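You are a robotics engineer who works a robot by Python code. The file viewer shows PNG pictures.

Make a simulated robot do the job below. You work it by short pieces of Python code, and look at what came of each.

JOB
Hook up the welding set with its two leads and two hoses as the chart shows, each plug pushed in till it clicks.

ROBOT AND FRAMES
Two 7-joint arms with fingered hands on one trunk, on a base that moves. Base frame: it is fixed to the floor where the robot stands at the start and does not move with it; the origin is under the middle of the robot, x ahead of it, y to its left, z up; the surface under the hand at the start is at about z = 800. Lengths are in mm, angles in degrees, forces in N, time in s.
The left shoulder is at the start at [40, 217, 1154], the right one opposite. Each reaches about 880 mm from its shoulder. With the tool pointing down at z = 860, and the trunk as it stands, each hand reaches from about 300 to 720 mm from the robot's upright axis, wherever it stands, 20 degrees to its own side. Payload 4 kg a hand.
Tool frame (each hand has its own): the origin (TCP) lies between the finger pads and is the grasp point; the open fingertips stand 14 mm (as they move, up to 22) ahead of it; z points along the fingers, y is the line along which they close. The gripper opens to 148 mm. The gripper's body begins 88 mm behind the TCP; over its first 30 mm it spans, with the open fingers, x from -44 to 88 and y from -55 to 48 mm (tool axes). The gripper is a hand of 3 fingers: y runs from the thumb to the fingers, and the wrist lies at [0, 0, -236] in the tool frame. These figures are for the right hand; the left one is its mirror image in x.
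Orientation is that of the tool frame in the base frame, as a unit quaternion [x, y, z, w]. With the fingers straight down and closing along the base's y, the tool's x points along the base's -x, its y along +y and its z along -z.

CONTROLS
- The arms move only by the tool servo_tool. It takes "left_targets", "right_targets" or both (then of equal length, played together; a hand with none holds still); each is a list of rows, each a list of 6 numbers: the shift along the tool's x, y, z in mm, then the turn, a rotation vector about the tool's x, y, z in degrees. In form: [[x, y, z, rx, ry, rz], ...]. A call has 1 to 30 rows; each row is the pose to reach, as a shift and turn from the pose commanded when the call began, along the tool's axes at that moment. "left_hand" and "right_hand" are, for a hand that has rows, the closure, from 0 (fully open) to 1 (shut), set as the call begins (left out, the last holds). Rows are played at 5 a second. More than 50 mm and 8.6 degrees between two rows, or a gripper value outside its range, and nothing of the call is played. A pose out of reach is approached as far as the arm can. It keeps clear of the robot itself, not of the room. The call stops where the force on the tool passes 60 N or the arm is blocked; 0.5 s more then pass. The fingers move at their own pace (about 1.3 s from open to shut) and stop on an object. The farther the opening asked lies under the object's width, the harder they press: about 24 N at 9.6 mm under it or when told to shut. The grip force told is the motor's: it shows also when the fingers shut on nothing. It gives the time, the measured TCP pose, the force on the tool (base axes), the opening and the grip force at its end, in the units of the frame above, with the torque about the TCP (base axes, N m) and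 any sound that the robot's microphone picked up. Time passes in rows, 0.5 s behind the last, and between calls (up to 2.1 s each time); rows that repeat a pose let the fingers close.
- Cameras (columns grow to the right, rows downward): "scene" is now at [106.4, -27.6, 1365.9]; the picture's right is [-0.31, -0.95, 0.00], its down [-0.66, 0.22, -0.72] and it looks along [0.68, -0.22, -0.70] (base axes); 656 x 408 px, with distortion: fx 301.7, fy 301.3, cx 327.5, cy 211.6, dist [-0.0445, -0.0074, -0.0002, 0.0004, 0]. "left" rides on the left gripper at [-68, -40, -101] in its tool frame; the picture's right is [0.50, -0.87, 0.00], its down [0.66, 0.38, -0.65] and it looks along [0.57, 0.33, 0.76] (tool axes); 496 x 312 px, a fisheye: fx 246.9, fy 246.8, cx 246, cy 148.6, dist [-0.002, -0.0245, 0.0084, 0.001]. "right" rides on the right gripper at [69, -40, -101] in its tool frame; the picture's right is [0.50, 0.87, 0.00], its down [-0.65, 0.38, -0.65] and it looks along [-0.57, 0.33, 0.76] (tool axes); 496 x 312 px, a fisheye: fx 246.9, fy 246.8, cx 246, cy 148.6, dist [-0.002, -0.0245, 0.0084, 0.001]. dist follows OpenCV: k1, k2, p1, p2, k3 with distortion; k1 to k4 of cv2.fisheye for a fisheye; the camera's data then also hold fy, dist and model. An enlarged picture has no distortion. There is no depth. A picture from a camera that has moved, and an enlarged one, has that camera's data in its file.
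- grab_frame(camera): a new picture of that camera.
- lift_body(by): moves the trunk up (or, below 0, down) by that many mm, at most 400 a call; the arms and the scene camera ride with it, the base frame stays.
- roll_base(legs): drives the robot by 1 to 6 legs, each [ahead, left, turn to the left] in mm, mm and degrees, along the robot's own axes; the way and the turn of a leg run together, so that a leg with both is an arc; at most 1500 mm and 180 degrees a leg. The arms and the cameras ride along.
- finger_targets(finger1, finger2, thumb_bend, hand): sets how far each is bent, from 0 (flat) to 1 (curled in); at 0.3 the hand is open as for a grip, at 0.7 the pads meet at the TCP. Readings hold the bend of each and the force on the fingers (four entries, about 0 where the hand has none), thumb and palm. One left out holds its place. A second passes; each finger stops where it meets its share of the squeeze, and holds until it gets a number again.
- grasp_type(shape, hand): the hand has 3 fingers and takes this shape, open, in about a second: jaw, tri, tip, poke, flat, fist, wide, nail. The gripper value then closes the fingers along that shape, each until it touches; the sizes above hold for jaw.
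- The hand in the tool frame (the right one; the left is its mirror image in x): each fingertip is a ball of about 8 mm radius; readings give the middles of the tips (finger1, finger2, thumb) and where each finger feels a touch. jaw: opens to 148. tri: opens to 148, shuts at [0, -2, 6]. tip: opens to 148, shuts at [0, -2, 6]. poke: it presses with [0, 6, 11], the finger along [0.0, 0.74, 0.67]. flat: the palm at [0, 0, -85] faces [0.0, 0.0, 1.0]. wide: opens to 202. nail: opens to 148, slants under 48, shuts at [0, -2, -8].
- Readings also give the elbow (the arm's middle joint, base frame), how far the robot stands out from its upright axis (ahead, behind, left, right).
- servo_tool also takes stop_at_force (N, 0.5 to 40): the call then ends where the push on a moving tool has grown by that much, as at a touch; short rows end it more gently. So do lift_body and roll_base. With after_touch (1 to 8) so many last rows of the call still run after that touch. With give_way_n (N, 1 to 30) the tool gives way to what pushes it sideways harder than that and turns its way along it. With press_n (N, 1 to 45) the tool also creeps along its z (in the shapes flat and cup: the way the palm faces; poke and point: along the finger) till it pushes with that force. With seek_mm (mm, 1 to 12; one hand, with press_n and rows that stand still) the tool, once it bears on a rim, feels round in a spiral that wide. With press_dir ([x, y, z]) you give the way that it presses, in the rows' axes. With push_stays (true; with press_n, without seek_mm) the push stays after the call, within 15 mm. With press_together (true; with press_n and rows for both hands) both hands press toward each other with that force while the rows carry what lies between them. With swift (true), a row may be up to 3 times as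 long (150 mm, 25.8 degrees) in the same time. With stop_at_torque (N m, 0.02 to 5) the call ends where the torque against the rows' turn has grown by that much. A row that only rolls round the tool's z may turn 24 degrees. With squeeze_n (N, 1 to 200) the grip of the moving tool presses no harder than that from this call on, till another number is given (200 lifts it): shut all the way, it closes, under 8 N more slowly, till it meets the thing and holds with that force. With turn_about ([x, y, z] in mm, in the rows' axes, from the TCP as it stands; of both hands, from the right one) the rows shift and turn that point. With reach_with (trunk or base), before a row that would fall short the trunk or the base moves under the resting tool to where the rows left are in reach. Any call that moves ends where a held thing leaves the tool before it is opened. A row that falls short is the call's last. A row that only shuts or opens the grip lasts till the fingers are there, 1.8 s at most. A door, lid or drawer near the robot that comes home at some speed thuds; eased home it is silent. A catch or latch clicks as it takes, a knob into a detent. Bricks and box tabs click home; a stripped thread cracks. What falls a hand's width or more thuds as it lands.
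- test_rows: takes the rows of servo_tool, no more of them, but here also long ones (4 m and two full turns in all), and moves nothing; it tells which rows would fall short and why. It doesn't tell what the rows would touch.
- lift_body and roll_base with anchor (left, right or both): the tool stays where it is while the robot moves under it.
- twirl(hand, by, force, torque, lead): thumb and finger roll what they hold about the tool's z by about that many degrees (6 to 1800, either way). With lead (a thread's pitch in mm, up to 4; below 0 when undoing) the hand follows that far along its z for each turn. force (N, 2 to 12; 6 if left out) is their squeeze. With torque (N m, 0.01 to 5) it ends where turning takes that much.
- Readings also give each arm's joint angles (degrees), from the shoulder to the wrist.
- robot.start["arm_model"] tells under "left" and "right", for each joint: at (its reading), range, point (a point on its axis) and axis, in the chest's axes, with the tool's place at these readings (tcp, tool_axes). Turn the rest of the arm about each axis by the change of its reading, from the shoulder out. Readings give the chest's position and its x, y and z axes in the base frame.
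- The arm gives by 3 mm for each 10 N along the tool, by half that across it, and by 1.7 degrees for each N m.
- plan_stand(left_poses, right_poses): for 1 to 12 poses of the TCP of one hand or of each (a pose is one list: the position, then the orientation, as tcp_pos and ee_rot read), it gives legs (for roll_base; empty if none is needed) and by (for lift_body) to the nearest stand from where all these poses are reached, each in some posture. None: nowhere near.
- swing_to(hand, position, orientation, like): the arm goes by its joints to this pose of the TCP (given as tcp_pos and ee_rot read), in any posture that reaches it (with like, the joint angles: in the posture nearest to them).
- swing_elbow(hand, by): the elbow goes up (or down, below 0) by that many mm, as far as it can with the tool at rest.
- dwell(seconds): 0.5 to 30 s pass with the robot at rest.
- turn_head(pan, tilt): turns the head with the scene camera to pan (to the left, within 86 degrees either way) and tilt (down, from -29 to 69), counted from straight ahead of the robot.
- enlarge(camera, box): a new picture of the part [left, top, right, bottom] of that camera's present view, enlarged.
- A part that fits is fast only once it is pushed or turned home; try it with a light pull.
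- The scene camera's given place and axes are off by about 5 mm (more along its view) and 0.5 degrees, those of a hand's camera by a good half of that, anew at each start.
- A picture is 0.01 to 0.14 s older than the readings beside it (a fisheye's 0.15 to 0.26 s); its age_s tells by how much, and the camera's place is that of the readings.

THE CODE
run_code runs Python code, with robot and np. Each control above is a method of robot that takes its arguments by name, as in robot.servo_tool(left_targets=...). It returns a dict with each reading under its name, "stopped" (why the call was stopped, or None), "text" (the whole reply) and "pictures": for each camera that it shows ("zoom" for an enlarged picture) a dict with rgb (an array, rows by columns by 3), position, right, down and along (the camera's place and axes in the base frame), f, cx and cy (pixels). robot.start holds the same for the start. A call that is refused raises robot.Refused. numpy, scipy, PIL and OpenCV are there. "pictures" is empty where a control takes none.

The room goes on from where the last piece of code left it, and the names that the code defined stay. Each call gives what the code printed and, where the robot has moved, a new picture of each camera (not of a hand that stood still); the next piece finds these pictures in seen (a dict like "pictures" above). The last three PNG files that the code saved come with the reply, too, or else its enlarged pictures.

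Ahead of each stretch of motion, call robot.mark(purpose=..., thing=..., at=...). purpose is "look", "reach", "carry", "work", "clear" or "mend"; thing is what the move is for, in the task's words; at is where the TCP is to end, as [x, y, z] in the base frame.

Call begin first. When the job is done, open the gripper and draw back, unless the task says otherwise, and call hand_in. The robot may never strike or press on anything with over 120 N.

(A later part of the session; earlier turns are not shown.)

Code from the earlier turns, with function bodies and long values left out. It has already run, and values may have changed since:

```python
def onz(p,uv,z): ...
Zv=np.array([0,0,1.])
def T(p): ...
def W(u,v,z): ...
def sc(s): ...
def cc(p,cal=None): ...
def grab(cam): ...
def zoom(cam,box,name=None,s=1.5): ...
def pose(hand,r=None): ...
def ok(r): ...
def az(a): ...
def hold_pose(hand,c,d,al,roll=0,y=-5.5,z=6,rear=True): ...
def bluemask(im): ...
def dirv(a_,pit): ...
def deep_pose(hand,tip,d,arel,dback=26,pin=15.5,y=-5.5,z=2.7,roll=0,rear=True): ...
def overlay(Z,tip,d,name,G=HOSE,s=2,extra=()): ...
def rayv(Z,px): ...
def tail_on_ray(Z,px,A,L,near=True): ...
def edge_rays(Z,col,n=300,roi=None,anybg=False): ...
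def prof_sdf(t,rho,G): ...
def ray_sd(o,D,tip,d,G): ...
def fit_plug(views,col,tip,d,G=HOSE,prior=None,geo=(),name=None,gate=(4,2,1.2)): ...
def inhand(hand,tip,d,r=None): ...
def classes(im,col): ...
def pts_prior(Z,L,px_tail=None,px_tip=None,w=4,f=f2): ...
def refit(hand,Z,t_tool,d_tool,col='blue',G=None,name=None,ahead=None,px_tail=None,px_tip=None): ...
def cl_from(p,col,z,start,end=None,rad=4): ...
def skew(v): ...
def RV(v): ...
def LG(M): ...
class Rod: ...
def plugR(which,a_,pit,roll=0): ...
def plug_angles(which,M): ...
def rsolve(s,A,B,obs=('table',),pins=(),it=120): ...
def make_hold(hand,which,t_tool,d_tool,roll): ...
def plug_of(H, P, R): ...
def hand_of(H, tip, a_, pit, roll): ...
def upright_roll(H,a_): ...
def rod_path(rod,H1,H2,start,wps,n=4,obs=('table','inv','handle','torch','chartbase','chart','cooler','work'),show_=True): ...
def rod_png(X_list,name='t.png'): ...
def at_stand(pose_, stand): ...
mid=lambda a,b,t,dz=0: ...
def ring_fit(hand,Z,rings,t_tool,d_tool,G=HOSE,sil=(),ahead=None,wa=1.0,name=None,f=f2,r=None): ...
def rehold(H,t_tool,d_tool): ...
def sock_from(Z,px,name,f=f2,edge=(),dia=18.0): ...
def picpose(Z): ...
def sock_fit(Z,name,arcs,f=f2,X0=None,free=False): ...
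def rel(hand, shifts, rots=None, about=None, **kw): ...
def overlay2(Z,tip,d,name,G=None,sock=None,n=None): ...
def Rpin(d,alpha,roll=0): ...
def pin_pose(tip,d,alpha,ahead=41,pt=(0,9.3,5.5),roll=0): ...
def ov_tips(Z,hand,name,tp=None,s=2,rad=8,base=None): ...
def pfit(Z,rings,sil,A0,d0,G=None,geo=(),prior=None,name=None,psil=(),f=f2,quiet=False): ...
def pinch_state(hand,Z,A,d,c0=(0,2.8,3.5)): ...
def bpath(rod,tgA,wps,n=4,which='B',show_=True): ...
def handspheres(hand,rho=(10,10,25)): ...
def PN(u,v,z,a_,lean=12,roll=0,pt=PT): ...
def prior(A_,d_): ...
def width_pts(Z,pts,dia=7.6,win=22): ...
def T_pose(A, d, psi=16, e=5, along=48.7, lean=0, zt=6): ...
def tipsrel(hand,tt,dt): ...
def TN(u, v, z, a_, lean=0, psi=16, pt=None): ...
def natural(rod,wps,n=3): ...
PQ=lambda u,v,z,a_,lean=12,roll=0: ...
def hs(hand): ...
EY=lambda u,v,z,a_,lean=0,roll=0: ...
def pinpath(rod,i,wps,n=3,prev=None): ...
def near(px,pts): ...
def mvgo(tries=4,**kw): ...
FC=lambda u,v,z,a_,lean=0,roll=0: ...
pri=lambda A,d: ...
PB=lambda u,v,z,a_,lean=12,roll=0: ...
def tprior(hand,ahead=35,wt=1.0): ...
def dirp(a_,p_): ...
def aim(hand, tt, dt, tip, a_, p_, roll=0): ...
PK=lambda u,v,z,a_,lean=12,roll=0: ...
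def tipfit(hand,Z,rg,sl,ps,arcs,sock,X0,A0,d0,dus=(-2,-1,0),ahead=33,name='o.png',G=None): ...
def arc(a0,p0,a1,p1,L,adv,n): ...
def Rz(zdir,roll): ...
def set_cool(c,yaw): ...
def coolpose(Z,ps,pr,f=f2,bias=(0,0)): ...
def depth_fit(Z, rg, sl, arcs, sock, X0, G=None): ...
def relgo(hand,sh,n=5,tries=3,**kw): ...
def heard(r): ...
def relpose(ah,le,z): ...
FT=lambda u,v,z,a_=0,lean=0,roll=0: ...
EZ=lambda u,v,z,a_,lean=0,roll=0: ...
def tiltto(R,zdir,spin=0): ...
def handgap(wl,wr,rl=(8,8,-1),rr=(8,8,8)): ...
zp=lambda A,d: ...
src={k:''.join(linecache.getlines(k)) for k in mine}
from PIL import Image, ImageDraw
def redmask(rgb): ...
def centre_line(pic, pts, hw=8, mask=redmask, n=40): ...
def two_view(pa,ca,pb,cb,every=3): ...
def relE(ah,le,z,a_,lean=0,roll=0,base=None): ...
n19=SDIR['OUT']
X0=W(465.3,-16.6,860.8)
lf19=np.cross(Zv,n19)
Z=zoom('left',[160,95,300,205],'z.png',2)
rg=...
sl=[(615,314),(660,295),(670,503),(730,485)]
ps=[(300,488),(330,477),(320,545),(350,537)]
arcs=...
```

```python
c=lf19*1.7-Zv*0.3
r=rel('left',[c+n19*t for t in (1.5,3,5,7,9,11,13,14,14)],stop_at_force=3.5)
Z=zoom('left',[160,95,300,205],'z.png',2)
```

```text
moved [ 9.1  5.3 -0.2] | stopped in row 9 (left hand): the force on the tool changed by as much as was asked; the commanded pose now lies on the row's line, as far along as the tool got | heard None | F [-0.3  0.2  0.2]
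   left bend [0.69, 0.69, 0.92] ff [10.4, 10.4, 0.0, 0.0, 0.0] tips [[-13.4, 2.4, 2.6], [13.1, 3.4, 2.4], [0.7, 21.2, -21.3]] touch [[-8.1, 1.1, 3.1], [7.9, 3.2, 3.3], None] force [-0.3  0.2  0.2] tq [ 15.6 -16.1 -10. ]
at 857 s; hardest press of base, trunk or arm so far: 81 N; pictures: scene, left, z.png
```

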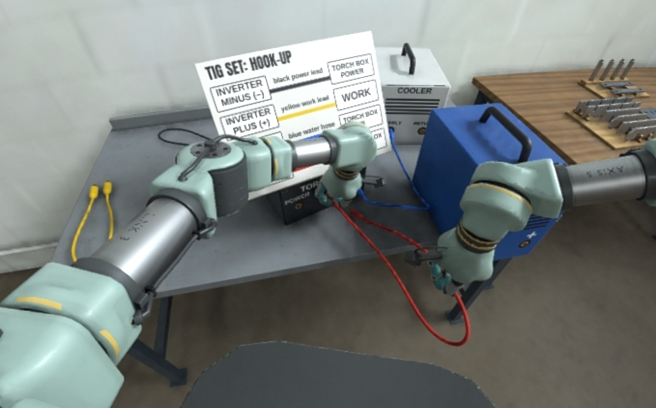

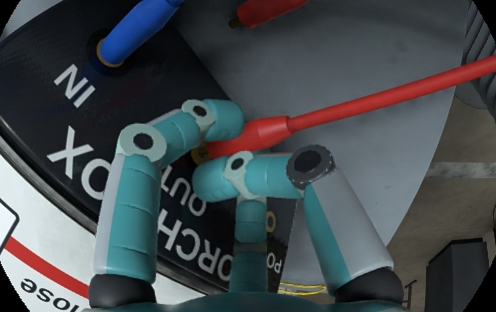

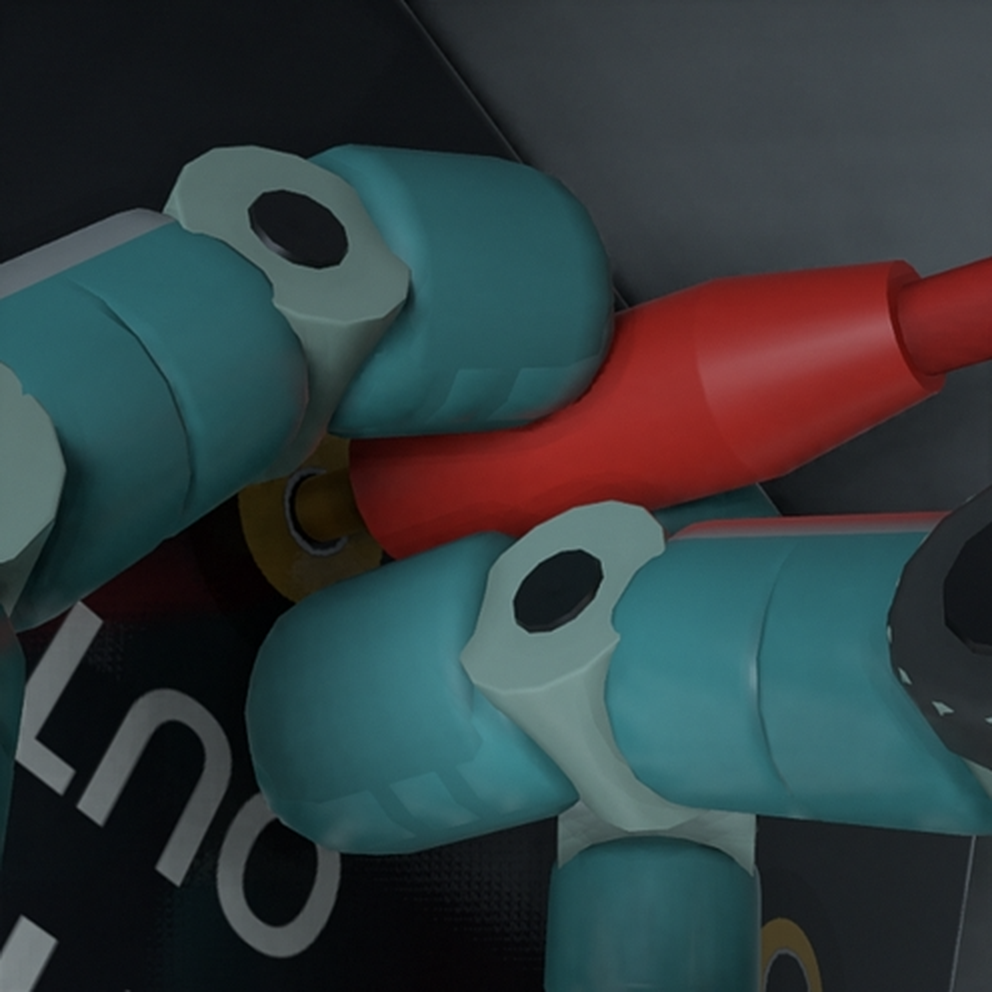

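```python
r=rel('left',[n19*t for t in (2,4,6,8,10,12,14,14)],stop_at_force=7)
Z=zoom('left',[160,95,300,205],'z.png',2)
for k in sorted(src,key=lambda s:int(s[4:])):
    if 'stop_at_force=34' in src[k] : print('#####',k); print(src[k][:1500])
```

```text
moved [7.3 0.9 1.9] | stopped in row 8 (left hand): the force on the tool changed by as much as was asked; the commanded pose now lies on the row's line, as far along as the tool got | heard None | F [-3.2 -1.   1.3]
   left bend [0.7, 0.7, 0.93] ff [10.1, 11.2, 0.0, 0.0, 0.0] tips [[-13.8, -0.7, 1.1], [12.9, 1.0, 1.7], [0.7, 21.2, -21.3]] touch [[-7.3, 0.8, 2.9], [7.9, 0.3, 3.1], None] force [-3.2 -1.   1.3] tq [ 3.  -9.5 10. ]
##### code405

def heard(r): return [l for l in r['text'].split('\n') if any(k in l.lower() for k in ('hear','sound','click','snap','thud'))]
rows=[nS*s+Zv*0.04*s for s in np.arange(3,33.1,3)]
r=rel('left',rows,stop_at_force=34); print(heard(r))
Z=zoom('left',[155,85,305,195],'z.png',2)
at 860 s; hardest press of base, trunk or arm so far: 81 N; pictures: scene, left, z.png
```

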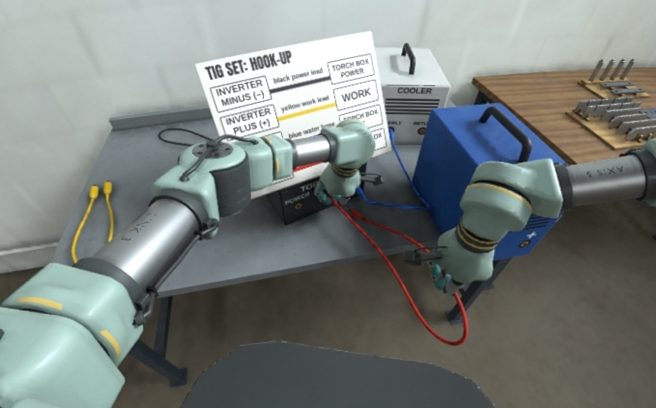

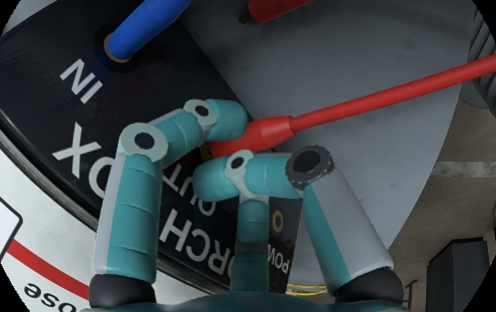

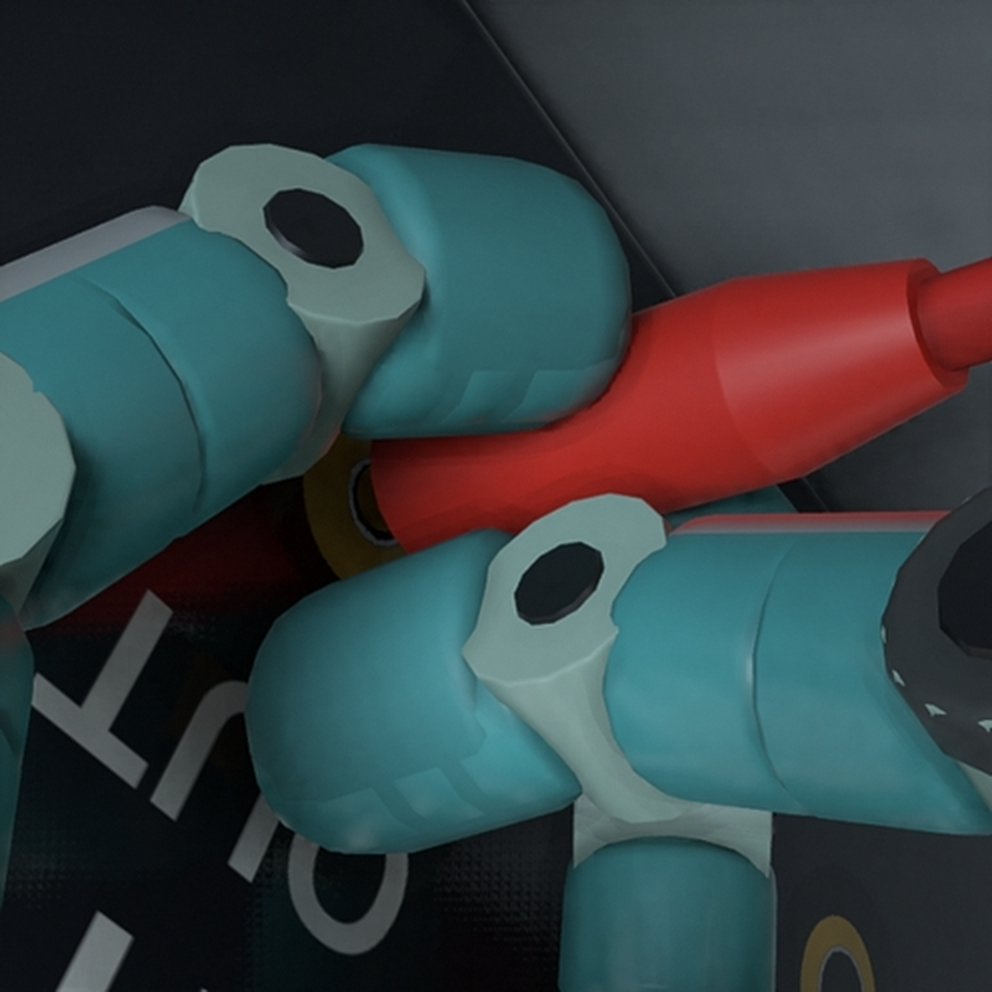

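```python
rg={'tail':[(917,259),(906,285),(914,332),(937,374),(958,391)],'face':[(372,445),(371,478),(384,517),(406,552)]}
sl=[(645,310),(700,291),(690,504),(750,485)]
arcs={18:[(303,485),(313,535),(338,578)],8.4:[(365,461),(349,485),(356,520),(375,541),(395,546)]}
A1,d1,st=tipfit('left',Z,rg,sl,[],arcs,'OUT',X0,X0+n19*8,dirp(21,3),dus=(-2,0))
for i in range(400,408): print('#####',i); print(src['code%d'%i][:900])
```

```text
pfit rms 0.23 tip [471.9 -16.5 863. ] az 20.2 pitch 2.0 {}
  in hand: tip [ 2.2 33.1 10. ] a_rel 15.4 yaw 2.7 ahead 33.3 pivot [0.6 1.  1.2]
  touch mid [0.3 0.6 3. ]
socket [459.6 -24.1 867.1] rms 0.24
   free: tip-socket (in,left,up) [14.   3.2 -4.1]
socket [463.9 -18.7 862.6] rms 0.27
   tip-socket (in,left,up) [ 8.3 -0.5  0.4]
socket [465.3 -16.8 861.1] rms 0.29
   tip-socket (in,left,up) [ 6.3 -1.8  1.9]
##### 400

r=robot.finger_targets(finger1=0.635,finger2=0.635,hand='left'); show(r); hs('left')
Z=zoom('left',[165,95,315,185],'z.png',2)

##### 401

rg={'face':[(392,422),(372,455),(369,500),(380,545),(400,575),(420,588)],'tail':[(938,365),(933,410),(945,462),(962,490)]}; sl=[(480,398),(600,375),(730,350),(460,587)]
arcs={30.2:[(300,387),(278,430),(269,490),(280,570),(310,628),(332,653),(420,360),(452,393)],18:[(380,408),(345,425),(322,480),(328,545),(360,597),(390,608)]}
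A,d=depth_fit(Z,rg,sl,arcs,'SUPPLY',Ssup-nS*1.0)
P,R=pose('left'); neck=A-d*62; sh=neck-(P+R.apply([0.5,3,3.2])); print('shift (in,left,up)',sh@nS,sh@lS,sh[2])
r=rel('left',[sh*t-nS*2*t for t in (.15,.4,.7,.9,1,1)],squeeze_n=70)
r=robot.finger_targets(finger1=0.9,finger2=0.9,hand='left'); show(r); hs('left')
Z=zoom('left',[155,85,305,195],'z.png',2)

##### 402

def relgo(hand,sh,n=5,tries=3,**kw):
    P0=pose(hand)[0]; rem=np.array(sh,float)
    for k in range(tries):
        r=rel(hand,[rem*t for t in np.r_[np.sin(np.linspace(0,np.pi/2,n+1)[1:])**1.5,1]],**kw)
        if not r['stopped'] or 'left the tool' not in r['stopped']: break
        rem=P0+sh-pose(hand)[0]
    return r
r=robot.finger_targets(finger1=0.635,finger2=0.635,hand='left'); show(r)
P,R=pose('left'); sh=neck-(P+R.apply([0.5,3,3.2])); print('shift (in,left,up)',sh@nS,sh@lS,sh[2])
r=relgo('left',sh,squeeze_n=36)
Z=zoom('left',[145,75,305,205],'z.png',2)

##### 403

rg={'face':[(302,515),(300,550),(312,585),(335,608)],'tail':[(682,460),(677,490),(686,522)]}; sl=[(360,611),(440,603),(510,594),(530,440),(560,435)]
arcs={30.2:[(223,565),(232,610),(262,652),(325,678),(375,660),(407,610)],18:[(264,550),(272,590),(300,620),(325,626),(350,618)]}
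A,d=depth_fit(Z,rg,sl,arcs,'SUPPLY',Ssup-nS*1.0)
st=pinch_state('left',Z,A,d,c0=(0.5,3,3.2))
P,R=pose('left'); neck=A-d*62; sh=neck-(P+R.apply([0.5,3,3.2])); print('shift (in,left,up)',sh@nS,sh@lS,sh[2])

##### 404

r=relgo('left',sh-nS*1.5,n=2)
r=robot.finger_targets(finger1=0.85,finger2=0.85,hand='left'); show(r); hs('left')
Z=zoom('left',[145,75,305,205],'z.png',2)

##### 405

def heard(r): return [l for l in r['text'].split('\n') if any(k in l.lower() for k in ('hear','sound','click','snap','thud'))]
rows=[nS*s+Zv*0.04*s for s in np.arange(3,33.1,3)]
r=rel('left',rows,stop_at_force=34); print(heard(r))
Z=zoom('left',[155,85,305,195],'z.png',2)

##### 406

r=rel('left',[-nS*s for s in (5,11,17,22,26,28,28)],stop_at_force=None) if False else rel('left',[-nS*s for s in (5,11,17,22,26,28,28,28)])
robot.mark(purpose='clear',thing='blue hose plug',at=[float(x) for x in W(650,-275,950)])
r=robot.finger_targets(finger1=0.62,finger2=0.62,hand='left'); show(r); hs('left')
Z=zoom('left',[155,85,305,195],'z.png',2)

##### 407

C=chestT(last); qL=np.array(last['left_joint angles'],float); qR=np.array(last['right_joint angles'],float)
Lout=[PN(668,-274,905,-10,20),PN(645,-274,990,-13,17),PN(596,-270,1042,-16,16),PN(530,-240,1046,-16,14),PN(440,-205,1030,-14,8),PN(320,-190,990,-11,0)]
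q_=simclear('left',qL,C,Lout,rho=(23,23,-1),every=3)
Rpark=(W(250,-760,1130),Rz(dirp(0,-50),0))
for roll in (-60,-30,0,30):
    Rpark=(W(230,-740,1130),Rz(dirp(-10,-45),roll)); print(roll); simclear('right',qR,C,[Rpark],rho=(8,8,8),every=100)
at 860 s; hardest press of base, trunk or arm so far: 81 N; pictures: o.png
```

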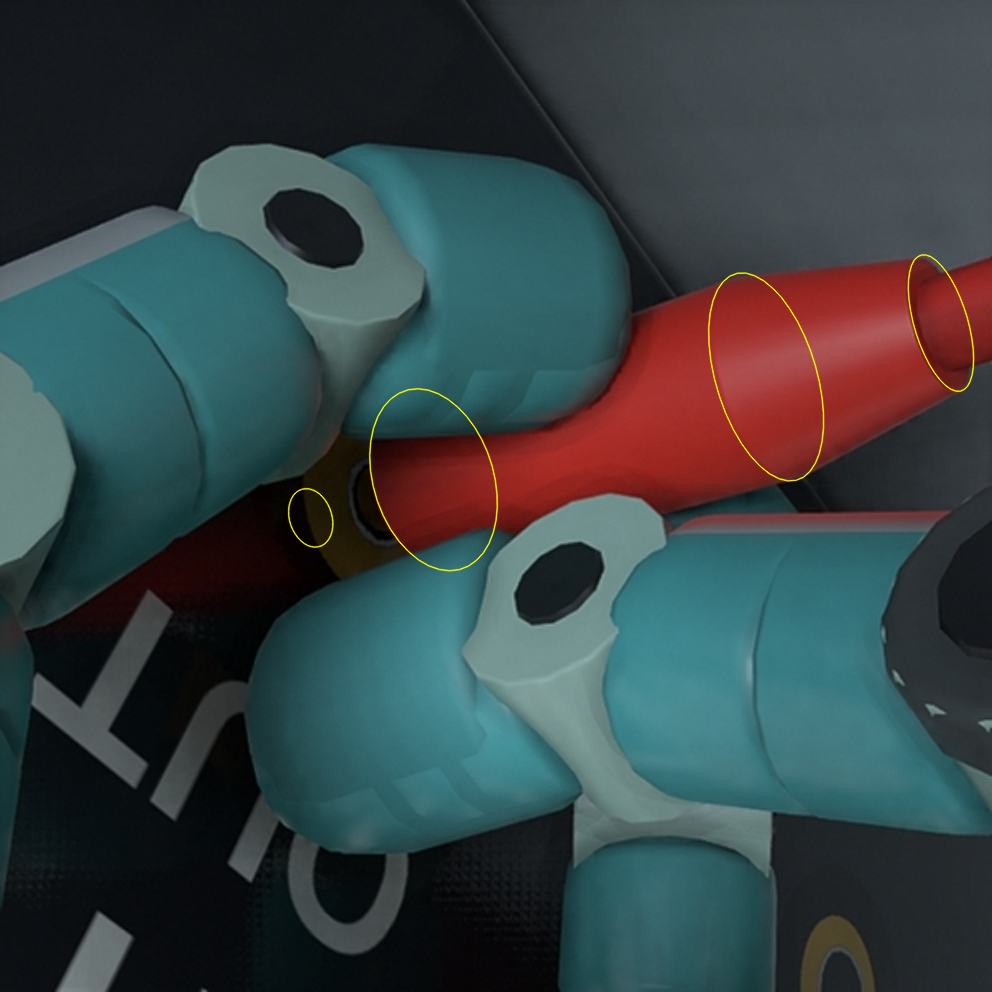

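```python
r=rel('left',[n19*t for t in (1.5,3,4.5,6,6)],stop_at_force=6)
Z=zoom('left',[160,95,300,205],'z.png',2)
```

```text
moved [ 0.5 -1.5 -0.4] | stopped in row 5 (left hand): the force on the tool changed by as much as was asked; the commanded pose now lies on the row's line, as far along as the tool got | heard None | F [-4.   1.1  2. ]
   left bend [0.7, 0.7, 0.93] ff [10.2, 12.2, 0.0, 0.0, 0.0] tips [[-11.8, -0.1, 2.1], [14.3, 0.0, 3.0], [0.7, 21.2, -21.3]] touch [[-6.7, -0.8, 1.9], [8.2, 0.1, 2.0], None] force [-4.   1.1  2. ] tq [-12.5   6.5   0. ]
at 861 s; hardest press of base, trunk or arm so far: 81 N; pictures: scene, z.png
```

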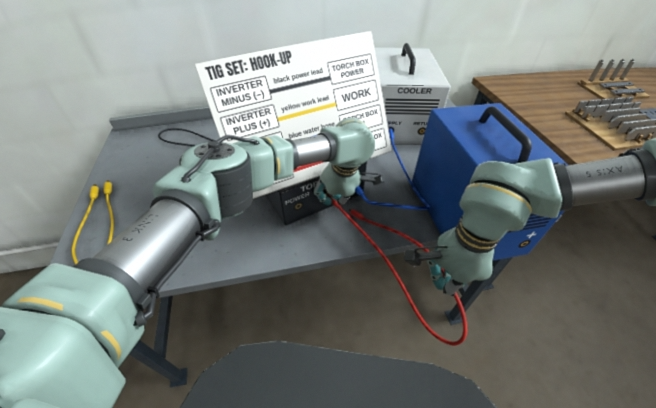

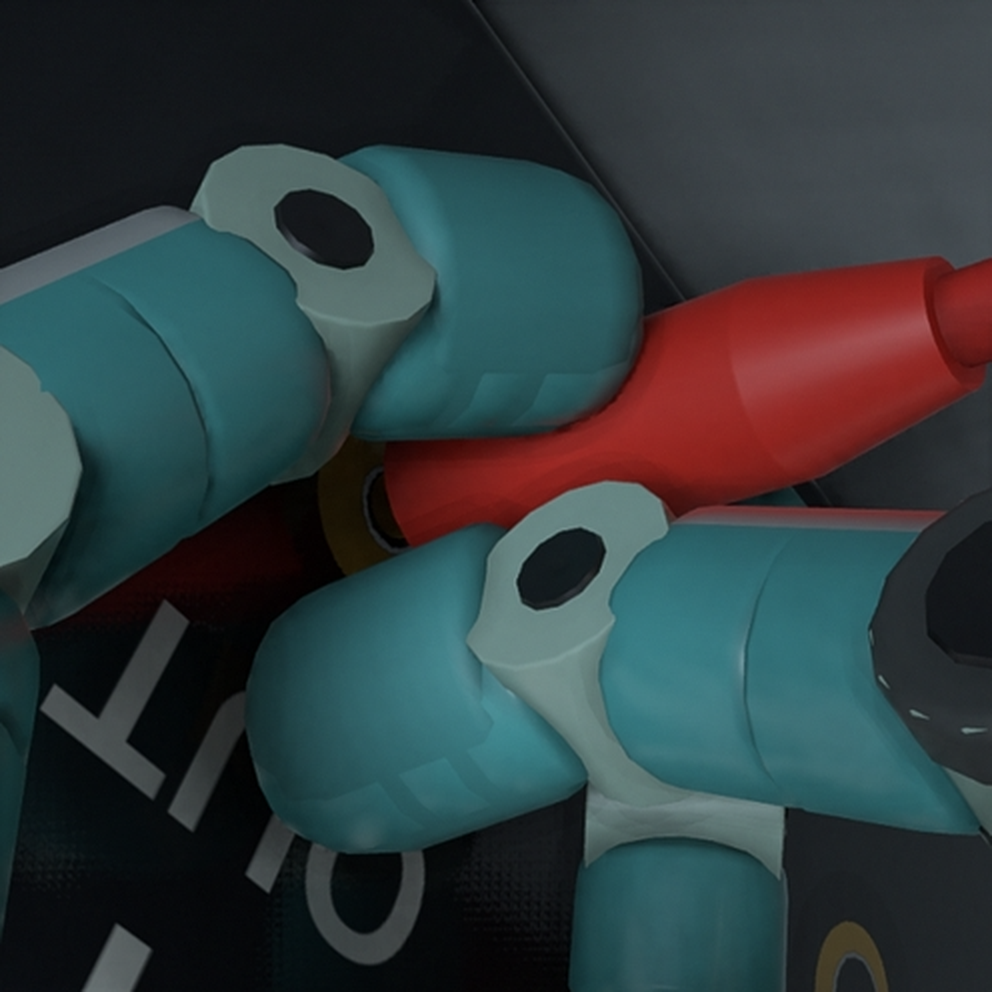

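```python
last=robot.finger_targets(finger1=0.635,finger2=0.635,hand='left'); hs('left')
P,R=pose('left'); neck=A1-d1*63+n19*0.5
Rn=Rpin(az(17),22); tgt=(neck-Rn.apply([0.5,3,3.2]),Rn)
print('shift',T(tgt[0]-P))
r=mvgo(left=[tgt],step=8,hold=1); hs('left')
Z=zoom('left',[145,75,305,205],'z.png',2)
```

```text
left bend [0.63, 0.63, 0.91] ff [0.2, 0.2, 0.0, 0.0, 0.0] tips [[-20.1, 9.6, 5.3], [19.3, 9.5, 6.3], [-0.1, 21.9, -23.8]] touch None force [-0.1 -0.3  0.8] tq [12.5 -6.5  0. ]
shift [-32.6 -12.7   0.9]
left at [408.5 -41.  863.3] err [-1.1 -1.2  0.7] deg 0.2 elbow [ 232.5  191.6 1150.1] q [77.6, 5.2, -97.0, 62.1, 89.0, -95.7, 128.5]
t 864.5 stopped: None | base [-211.  116.] -19.2 | L [408.5 -41.  863.3] F [-0.1 -0.3  0. ] | R [ 114.1 -173.   931.3] F [-0.   1.  -0.5]
   left bend [0.63, 0.63, 0.93] ff [0.0, 0.1, 0.0, 0.0, 0.0] tips [[-20.1, 9.6, 5.3], [19.3, 9.5, 6.3], [-0.1, 23.0, -20.7]] touch None force [-0.1 -0.3  0. ] tq [-25.6 -18.6   0. ]
at 865 s; hardest press of base, trunk or arm so far: 81 N; pictures: scene, left, z.png
```

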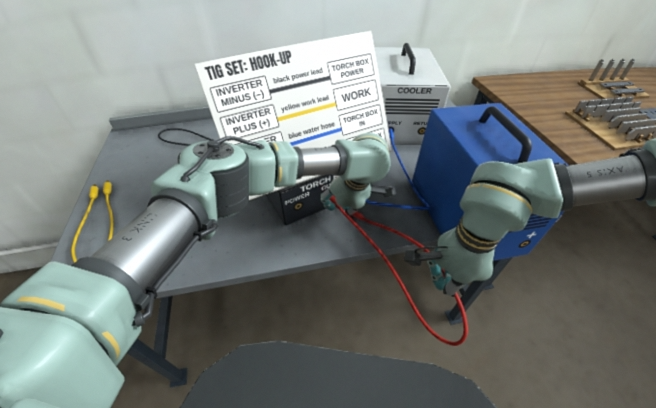

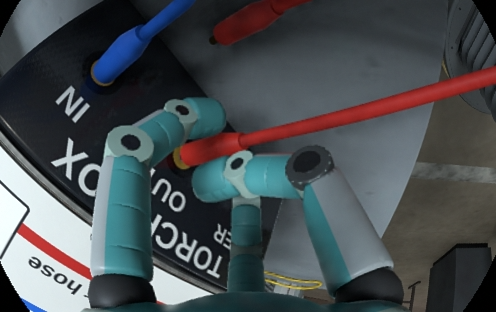

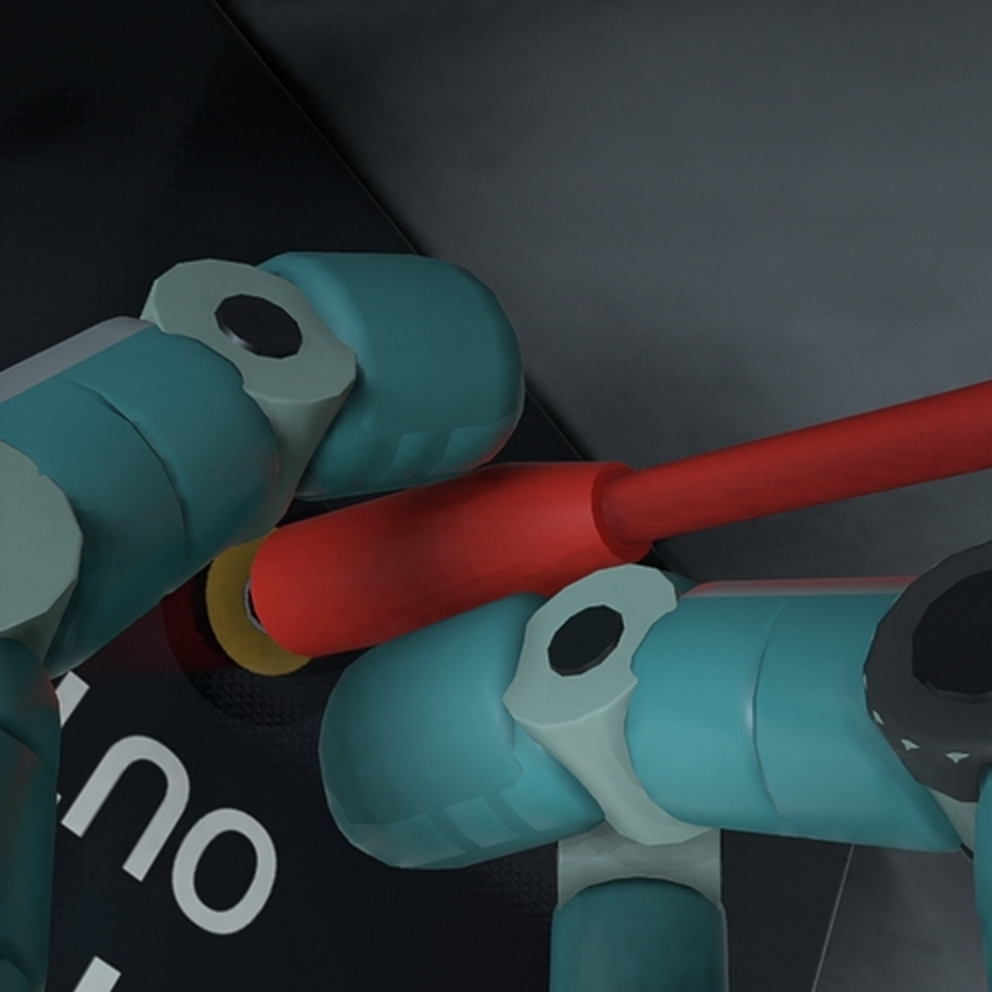

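```python
rg={'face':[(268,536),(252,565),(254,605),(275,640),(305,656)],'tail':[(610,463),(594,480),(593,515),(610,550),(630,560)]}; sl=[(330,514),(400,492),(360,647),(440,620),(500,599)]
arcs={18:[(230,546),(207,580),(212,630),(240,665),(275,675),(300,665)]}
A,d=depth_fit(Z,rg,sl,arcs,'OUT',X0-n19*1.5)
st=pinch_state('left',Z,A,d,c0=(0.5,3,3.2))
P,R=pose('left'); neck=A-d*63; sh=neck-(P+R.apply([0.5,3,3.2])); print('shift (in,left,up)',sh@n19,sh@lf19,sh[2])
```

```text
socket [464.4 -18.3 862.7] rms 0.32
pfit rms 0.60 tip [472.6 -15.3 863.1] az 20.4 pitch 3.0 {}
depth 8.8 of 15.3
  in hand: tip [ 6.2 61.7 24.3] a_rel 18.8 yaw 3.3 ahead 62.6 pivot [2.6 2.6 4.1]
shift (in,left,up) 2.0576001592918582 1.3881008399979575 -1.623665830608843
at 865 s; hardest press of base, trunk or arm so far: 81 N; pictures: o.png
```

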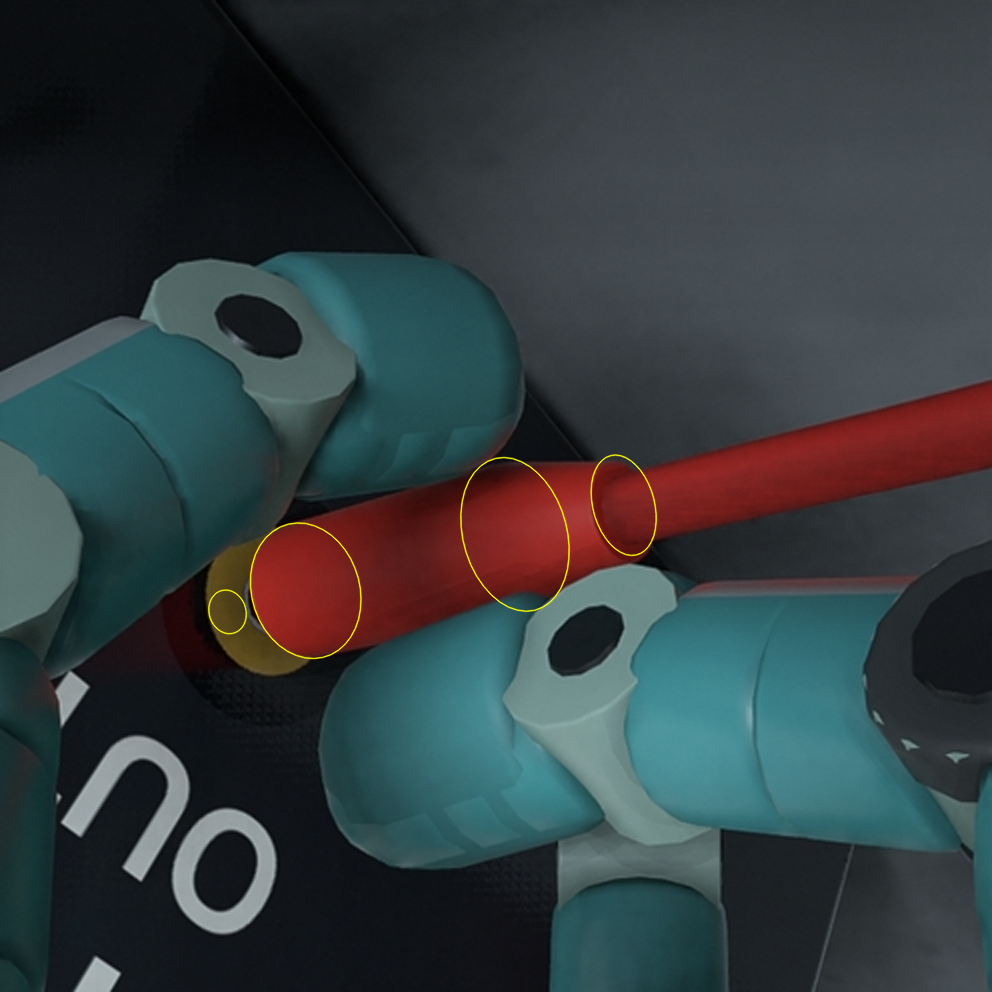

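```python
r=relgo('left',sh-n19*1.5,n=2)
last=robot.finger_targets(finger1=0.85,finger2=0.85,hand='left'); hs('left')
rows=[n19*s+Zv*0.04*s for s in np.arange(3,33.1,3)]
r=rel('left',rows,stop_at_force=34); print(heard(r))
Z=zoom('left',[155,85,305,195],'z.png',2)
```

```text
moved [ 0.8  1.5 -1.6] | None | heard None | F [ 0.5  0.1 -0.2]
   left bend [0.63, 0.63, 0.93] ff [0.0, 0.1, 0.0, 0.1, 0.0] tips [[-20.1, 9.6, 5.3], [19.3, 9.5, 6.3], [-0.1, 23.0, -20.7]] touch None force [ 0.5  0.1 -0.2] tq [10.1 34.6 50. ]
   left bend [0.7, 0.7, 0.94] ff [7.7, 7.8, 0.0, 0.1, 0.0] tips [[-10.5, 3.8, 1.7], [11.0, 3.5, 2.0], [-0.1, 23.0, -20.7]] touch [[-5.4, 3.7, 3.2], [5.9, 4.1, 3.5], None] force [ 3.8  0.7 -0.2] tq [ 32.1  31.1 -10. ]
moved [19.   1.5  0.8] | None | heard None | F [-20.5  -4.5   2.8]
   left bend [0.74, 0.73, 0.93] ff [13.1, 16.6, 0.0, 0.0, 0.0] tips [[-10.3, -7.4, -3.9], [12.1, -9.4, -2.4], [0.6, 22.4, -24.6]] touch [[-4.7, -7.1, -1.3], [7.2, -7.4, -0.7], None] force [-20.5  -4.5   2.8] tq [ 1.  63.2 40. ]
[]
at 870 s; hardest press of base, trunk or arm so far: 81 N; pictures: scene, left, z.png
```

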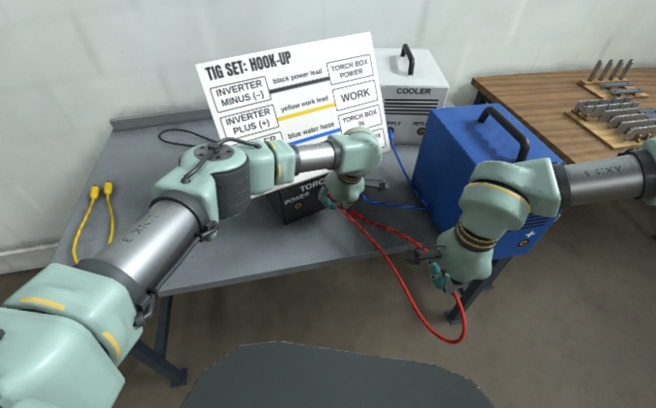

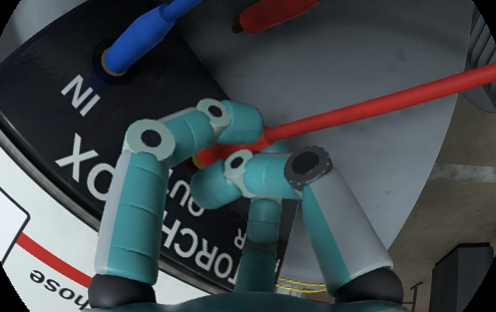

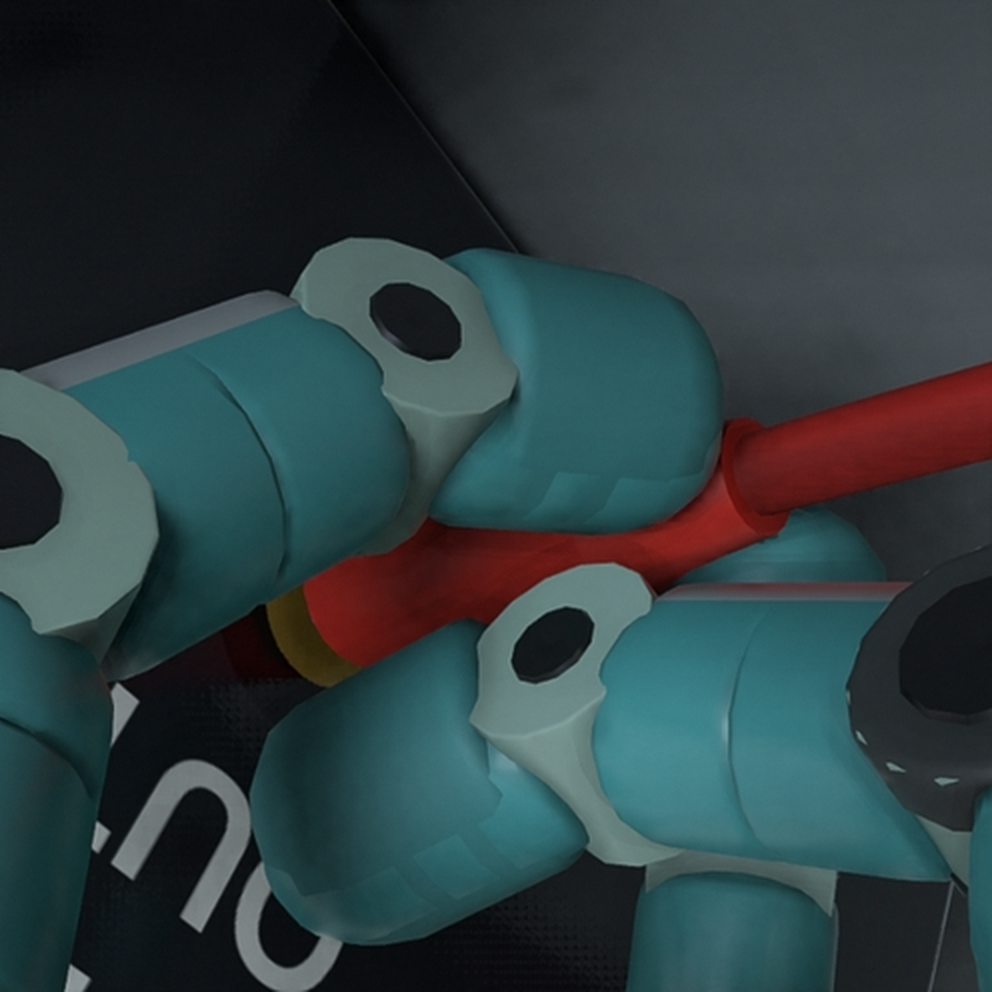

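```python
rows=[n19*s+lf19*min(s,6)*0.4 for s in (2,4,6,8,10,10)]
r=rel('left',rows,stop_at_force=14); print(heard(r))
Z=zoom('left',[155,85,305,195],'z.png',2)
```

```text
moved [ 6.7  5.  -1.5] | None | heard snap | F [-21.6  -5.9   4.1]
   left bend [0.74, 0.74, 0.94] ff [15.4, 17.1, 0.0, 0.1, 0.0] tips [[-10.8, -8.0, -2.7], [11.7, -11.5, -3.9], [0.6, 22.4, -24.6]] touch [[-6.4, -8.3, -1.2], [7.0, -10.0, -0.6], None] force [-21.6  -5.9   4.1] tq [-33.1 104.9 -20. ]
    ['heard: snap']
['heard: snap']
at 872 s; hardest press of base, trunk or arm so far: 81 N; pictures: scene, left, z.png
```

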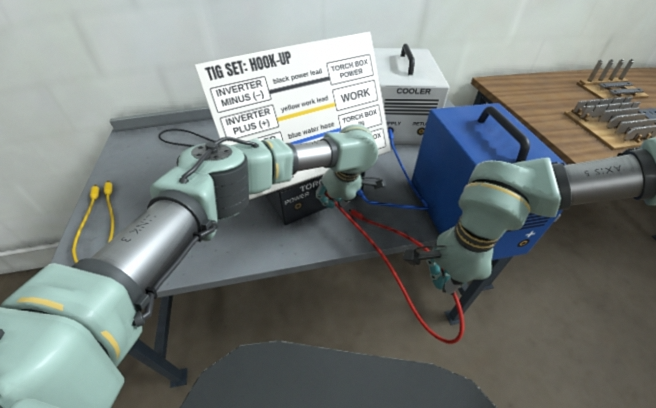

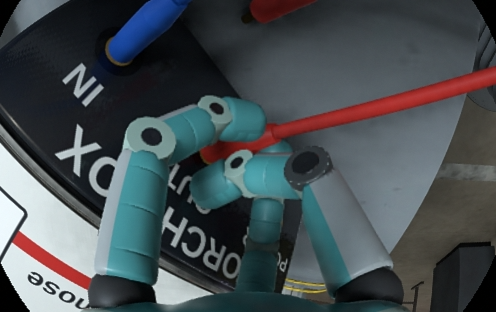

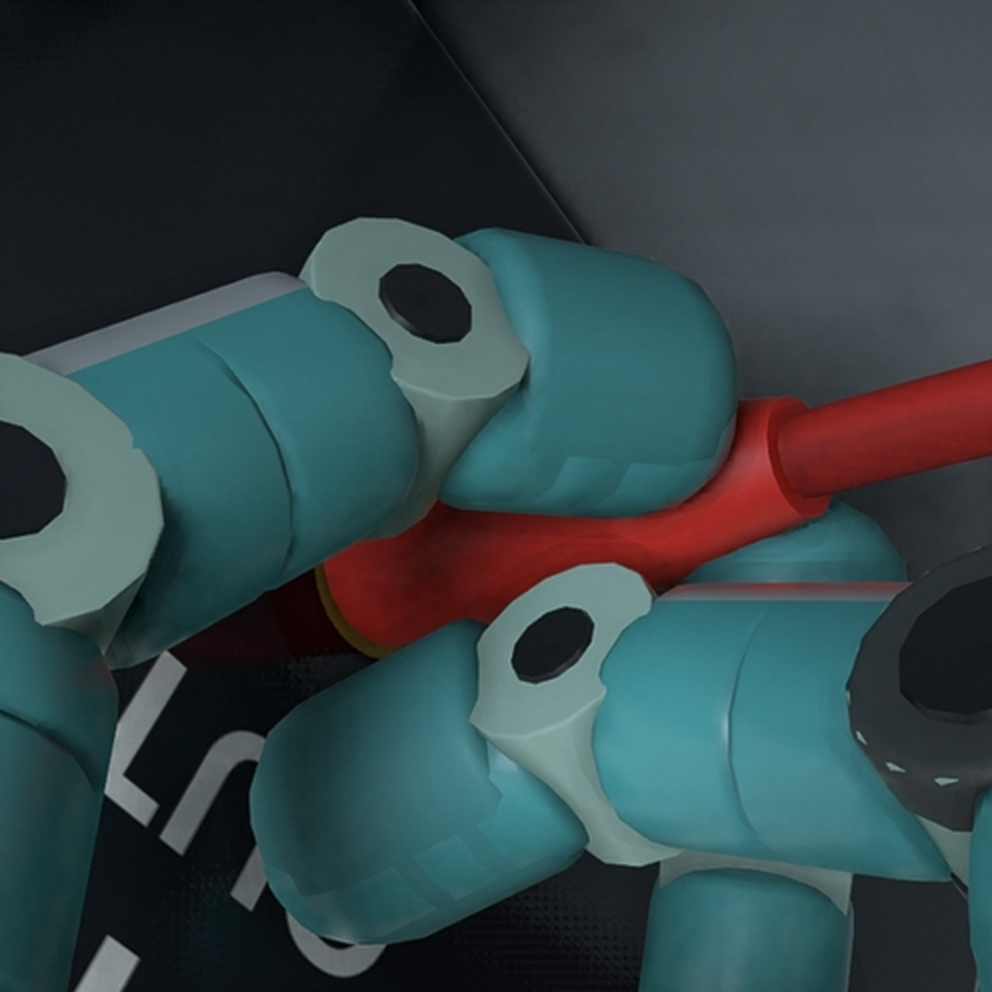

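```python
r=rel('left',[-n19*s-lf19*s*0.07 for s in (6,13,20,26,31,33,33,33)])
robot.mark(purpose='clear',thing='red hose plug',at=[float(x) for x in pose('left')[0]+W(-30,0,50)])
last=robot.finger_targets(finger1=0.62,finger2=0.62,hand='left'); hs('left')
Z=zoom('left',[145,75,305,205],'z.png',2)
Zs=zoom('scene',[300,90,560,370],'s.png',1.5)
```

```text
moved [-17.   -4.6   0.1] | None | heard None | F [3.  0.7 1.3]
   left bend [0.7, 0.7, 0.93] ff [10.7, 10.0, 0.0, 0.0, 0.0] tips [[-10.5, 4.8, 2.2], [11.4, 3.2, 0.8], [0.6, 22.4, -24.6]] touch [[-5.7, 6.1, 4.7], [6.3, 4.0, 4.1], None] force [2.5 1.3 1.7] tq [ -3.5 -22.1 -40. ]
   left bend [0.62, 0.62, 0.91] ff [0.0, 0.0, 0.1, 0.0, 0.1] tips [[-19.7, 11.3, 6.4], [20.0, 11.3, 5.8], [0.2, 21.8, -23.9]] touch None force [0.2 0.4 0.6] tq [  6.5  12.5 -10. ]
at 876 s; hardest press of base, trunk or arm so far: 81 N; pictures: scene, left, z.png, s.png
```

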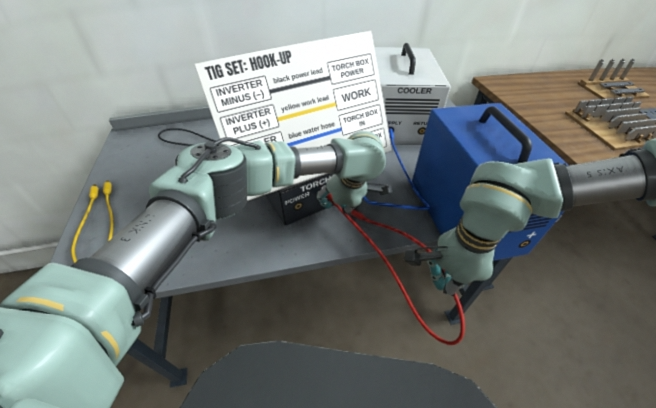

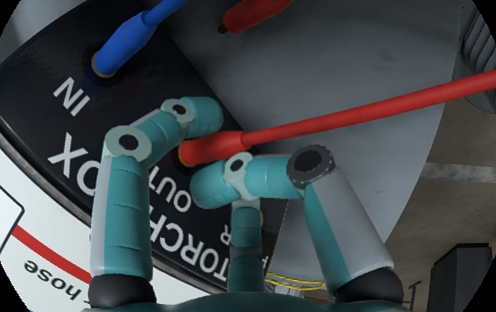

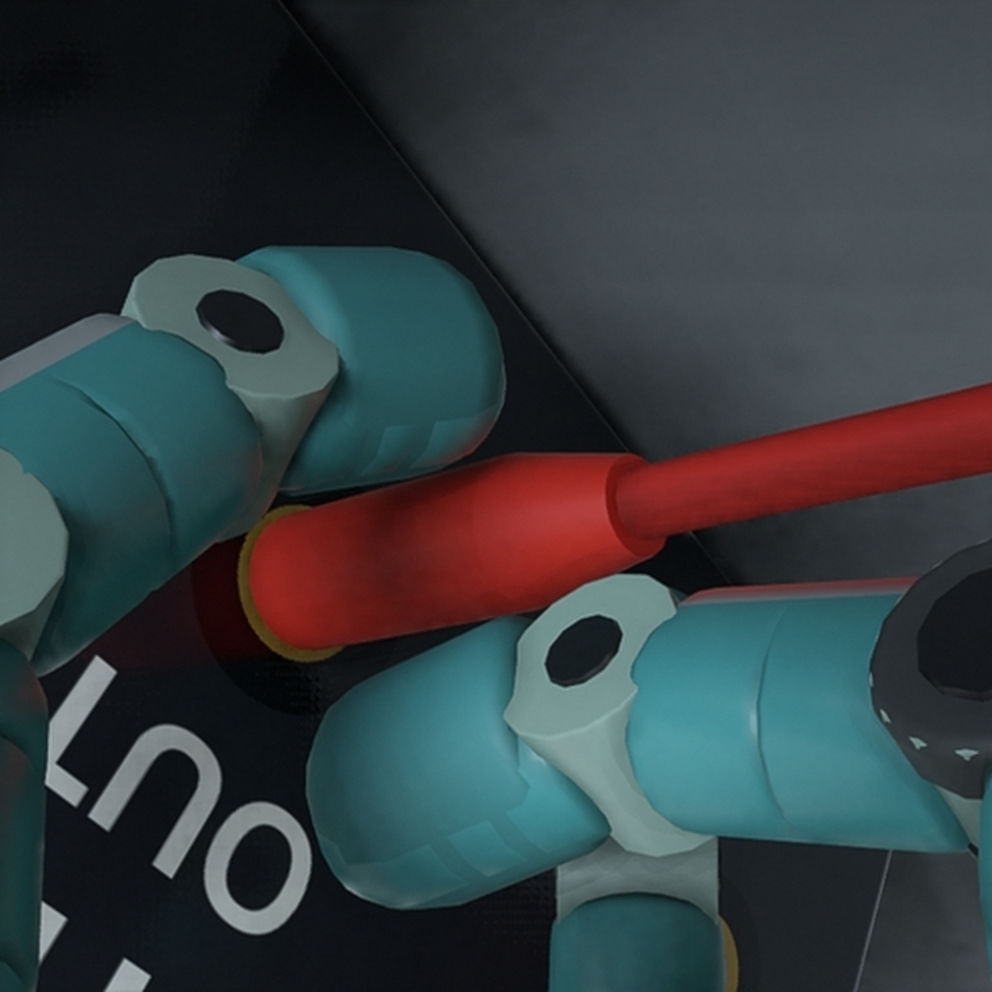

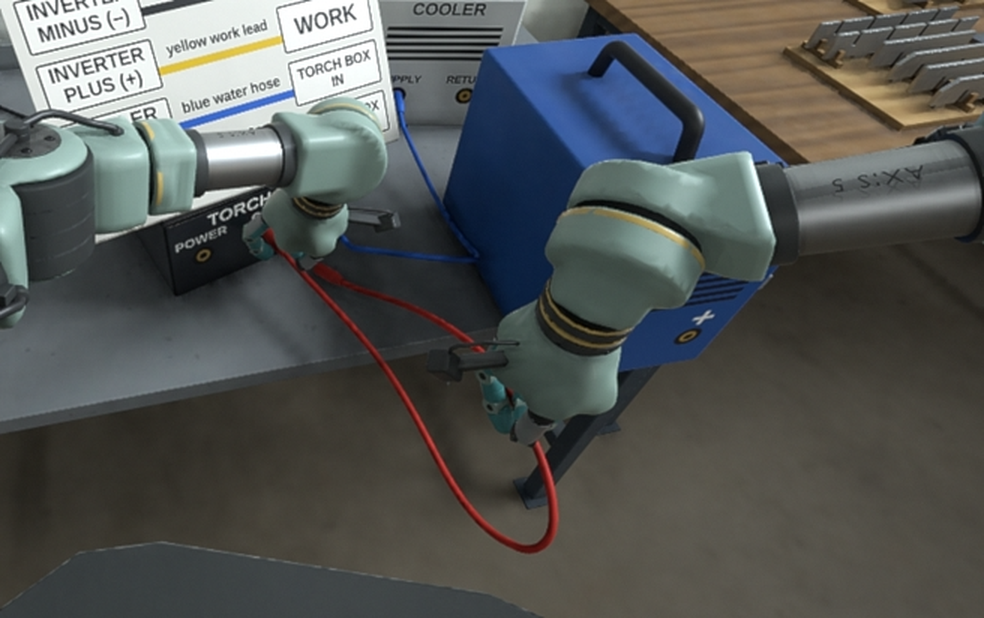

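```python
Lp=grab('left'); Rp_=grab('right'); Image.fromarray(Rp_['rgb']).resize((1240,780),Image.LANCZOS).save('r.png'); Image.fromarray(Lp['rgb']).resize((1240,780),Image.LANCZOS).save('l.png')
cs=centre_line(Zs,[sc(1.5)(*p) for p in [(343,284),(390,298),(430,316),(470,341)]],hw=6,n=16)
qs=cc(Zs)
for z in (810,830,850): print(z,[T(onz(qs,p,z)).round()[:2].tolist() for p in cs[::3]])
print('blue',[T(onz(qs,sc(1.5)(*p),z)).round().tolist() for p,z in [((350,246),858),((400,254),835),((440,258),820),((475,258),812),((440,215),815)]])
```

```text
810 [[402.0, -109.0], [379.0, -138.0], [358.0, -166.0], [336.0, -192.0], [310.0, -215.0], [283.0, -234.0]]
830 [[385.0, -103.0], [363.0, -130.0], [343.0, -158.0], [321.0, -183.0], [297.0, -205.0], [271.0, -224.0]]
850 [[369.0, -96.0], [347.0, -123.0], [329.0, -150.0], [307.0, -174.0], [283.0, -195.0], [258.0, -214.0]]
blue [[420.0, -118.0, 858.0], [415.0, -187.0, 835.0], [411.0, -243.0, 820.0], [409.0, -294.0, 812.0], [494.0, -276.0, 815.0]]
at 876 s; hardest press of base, trunk or arm so far: 81 N; pictures: r.png, l.png
```

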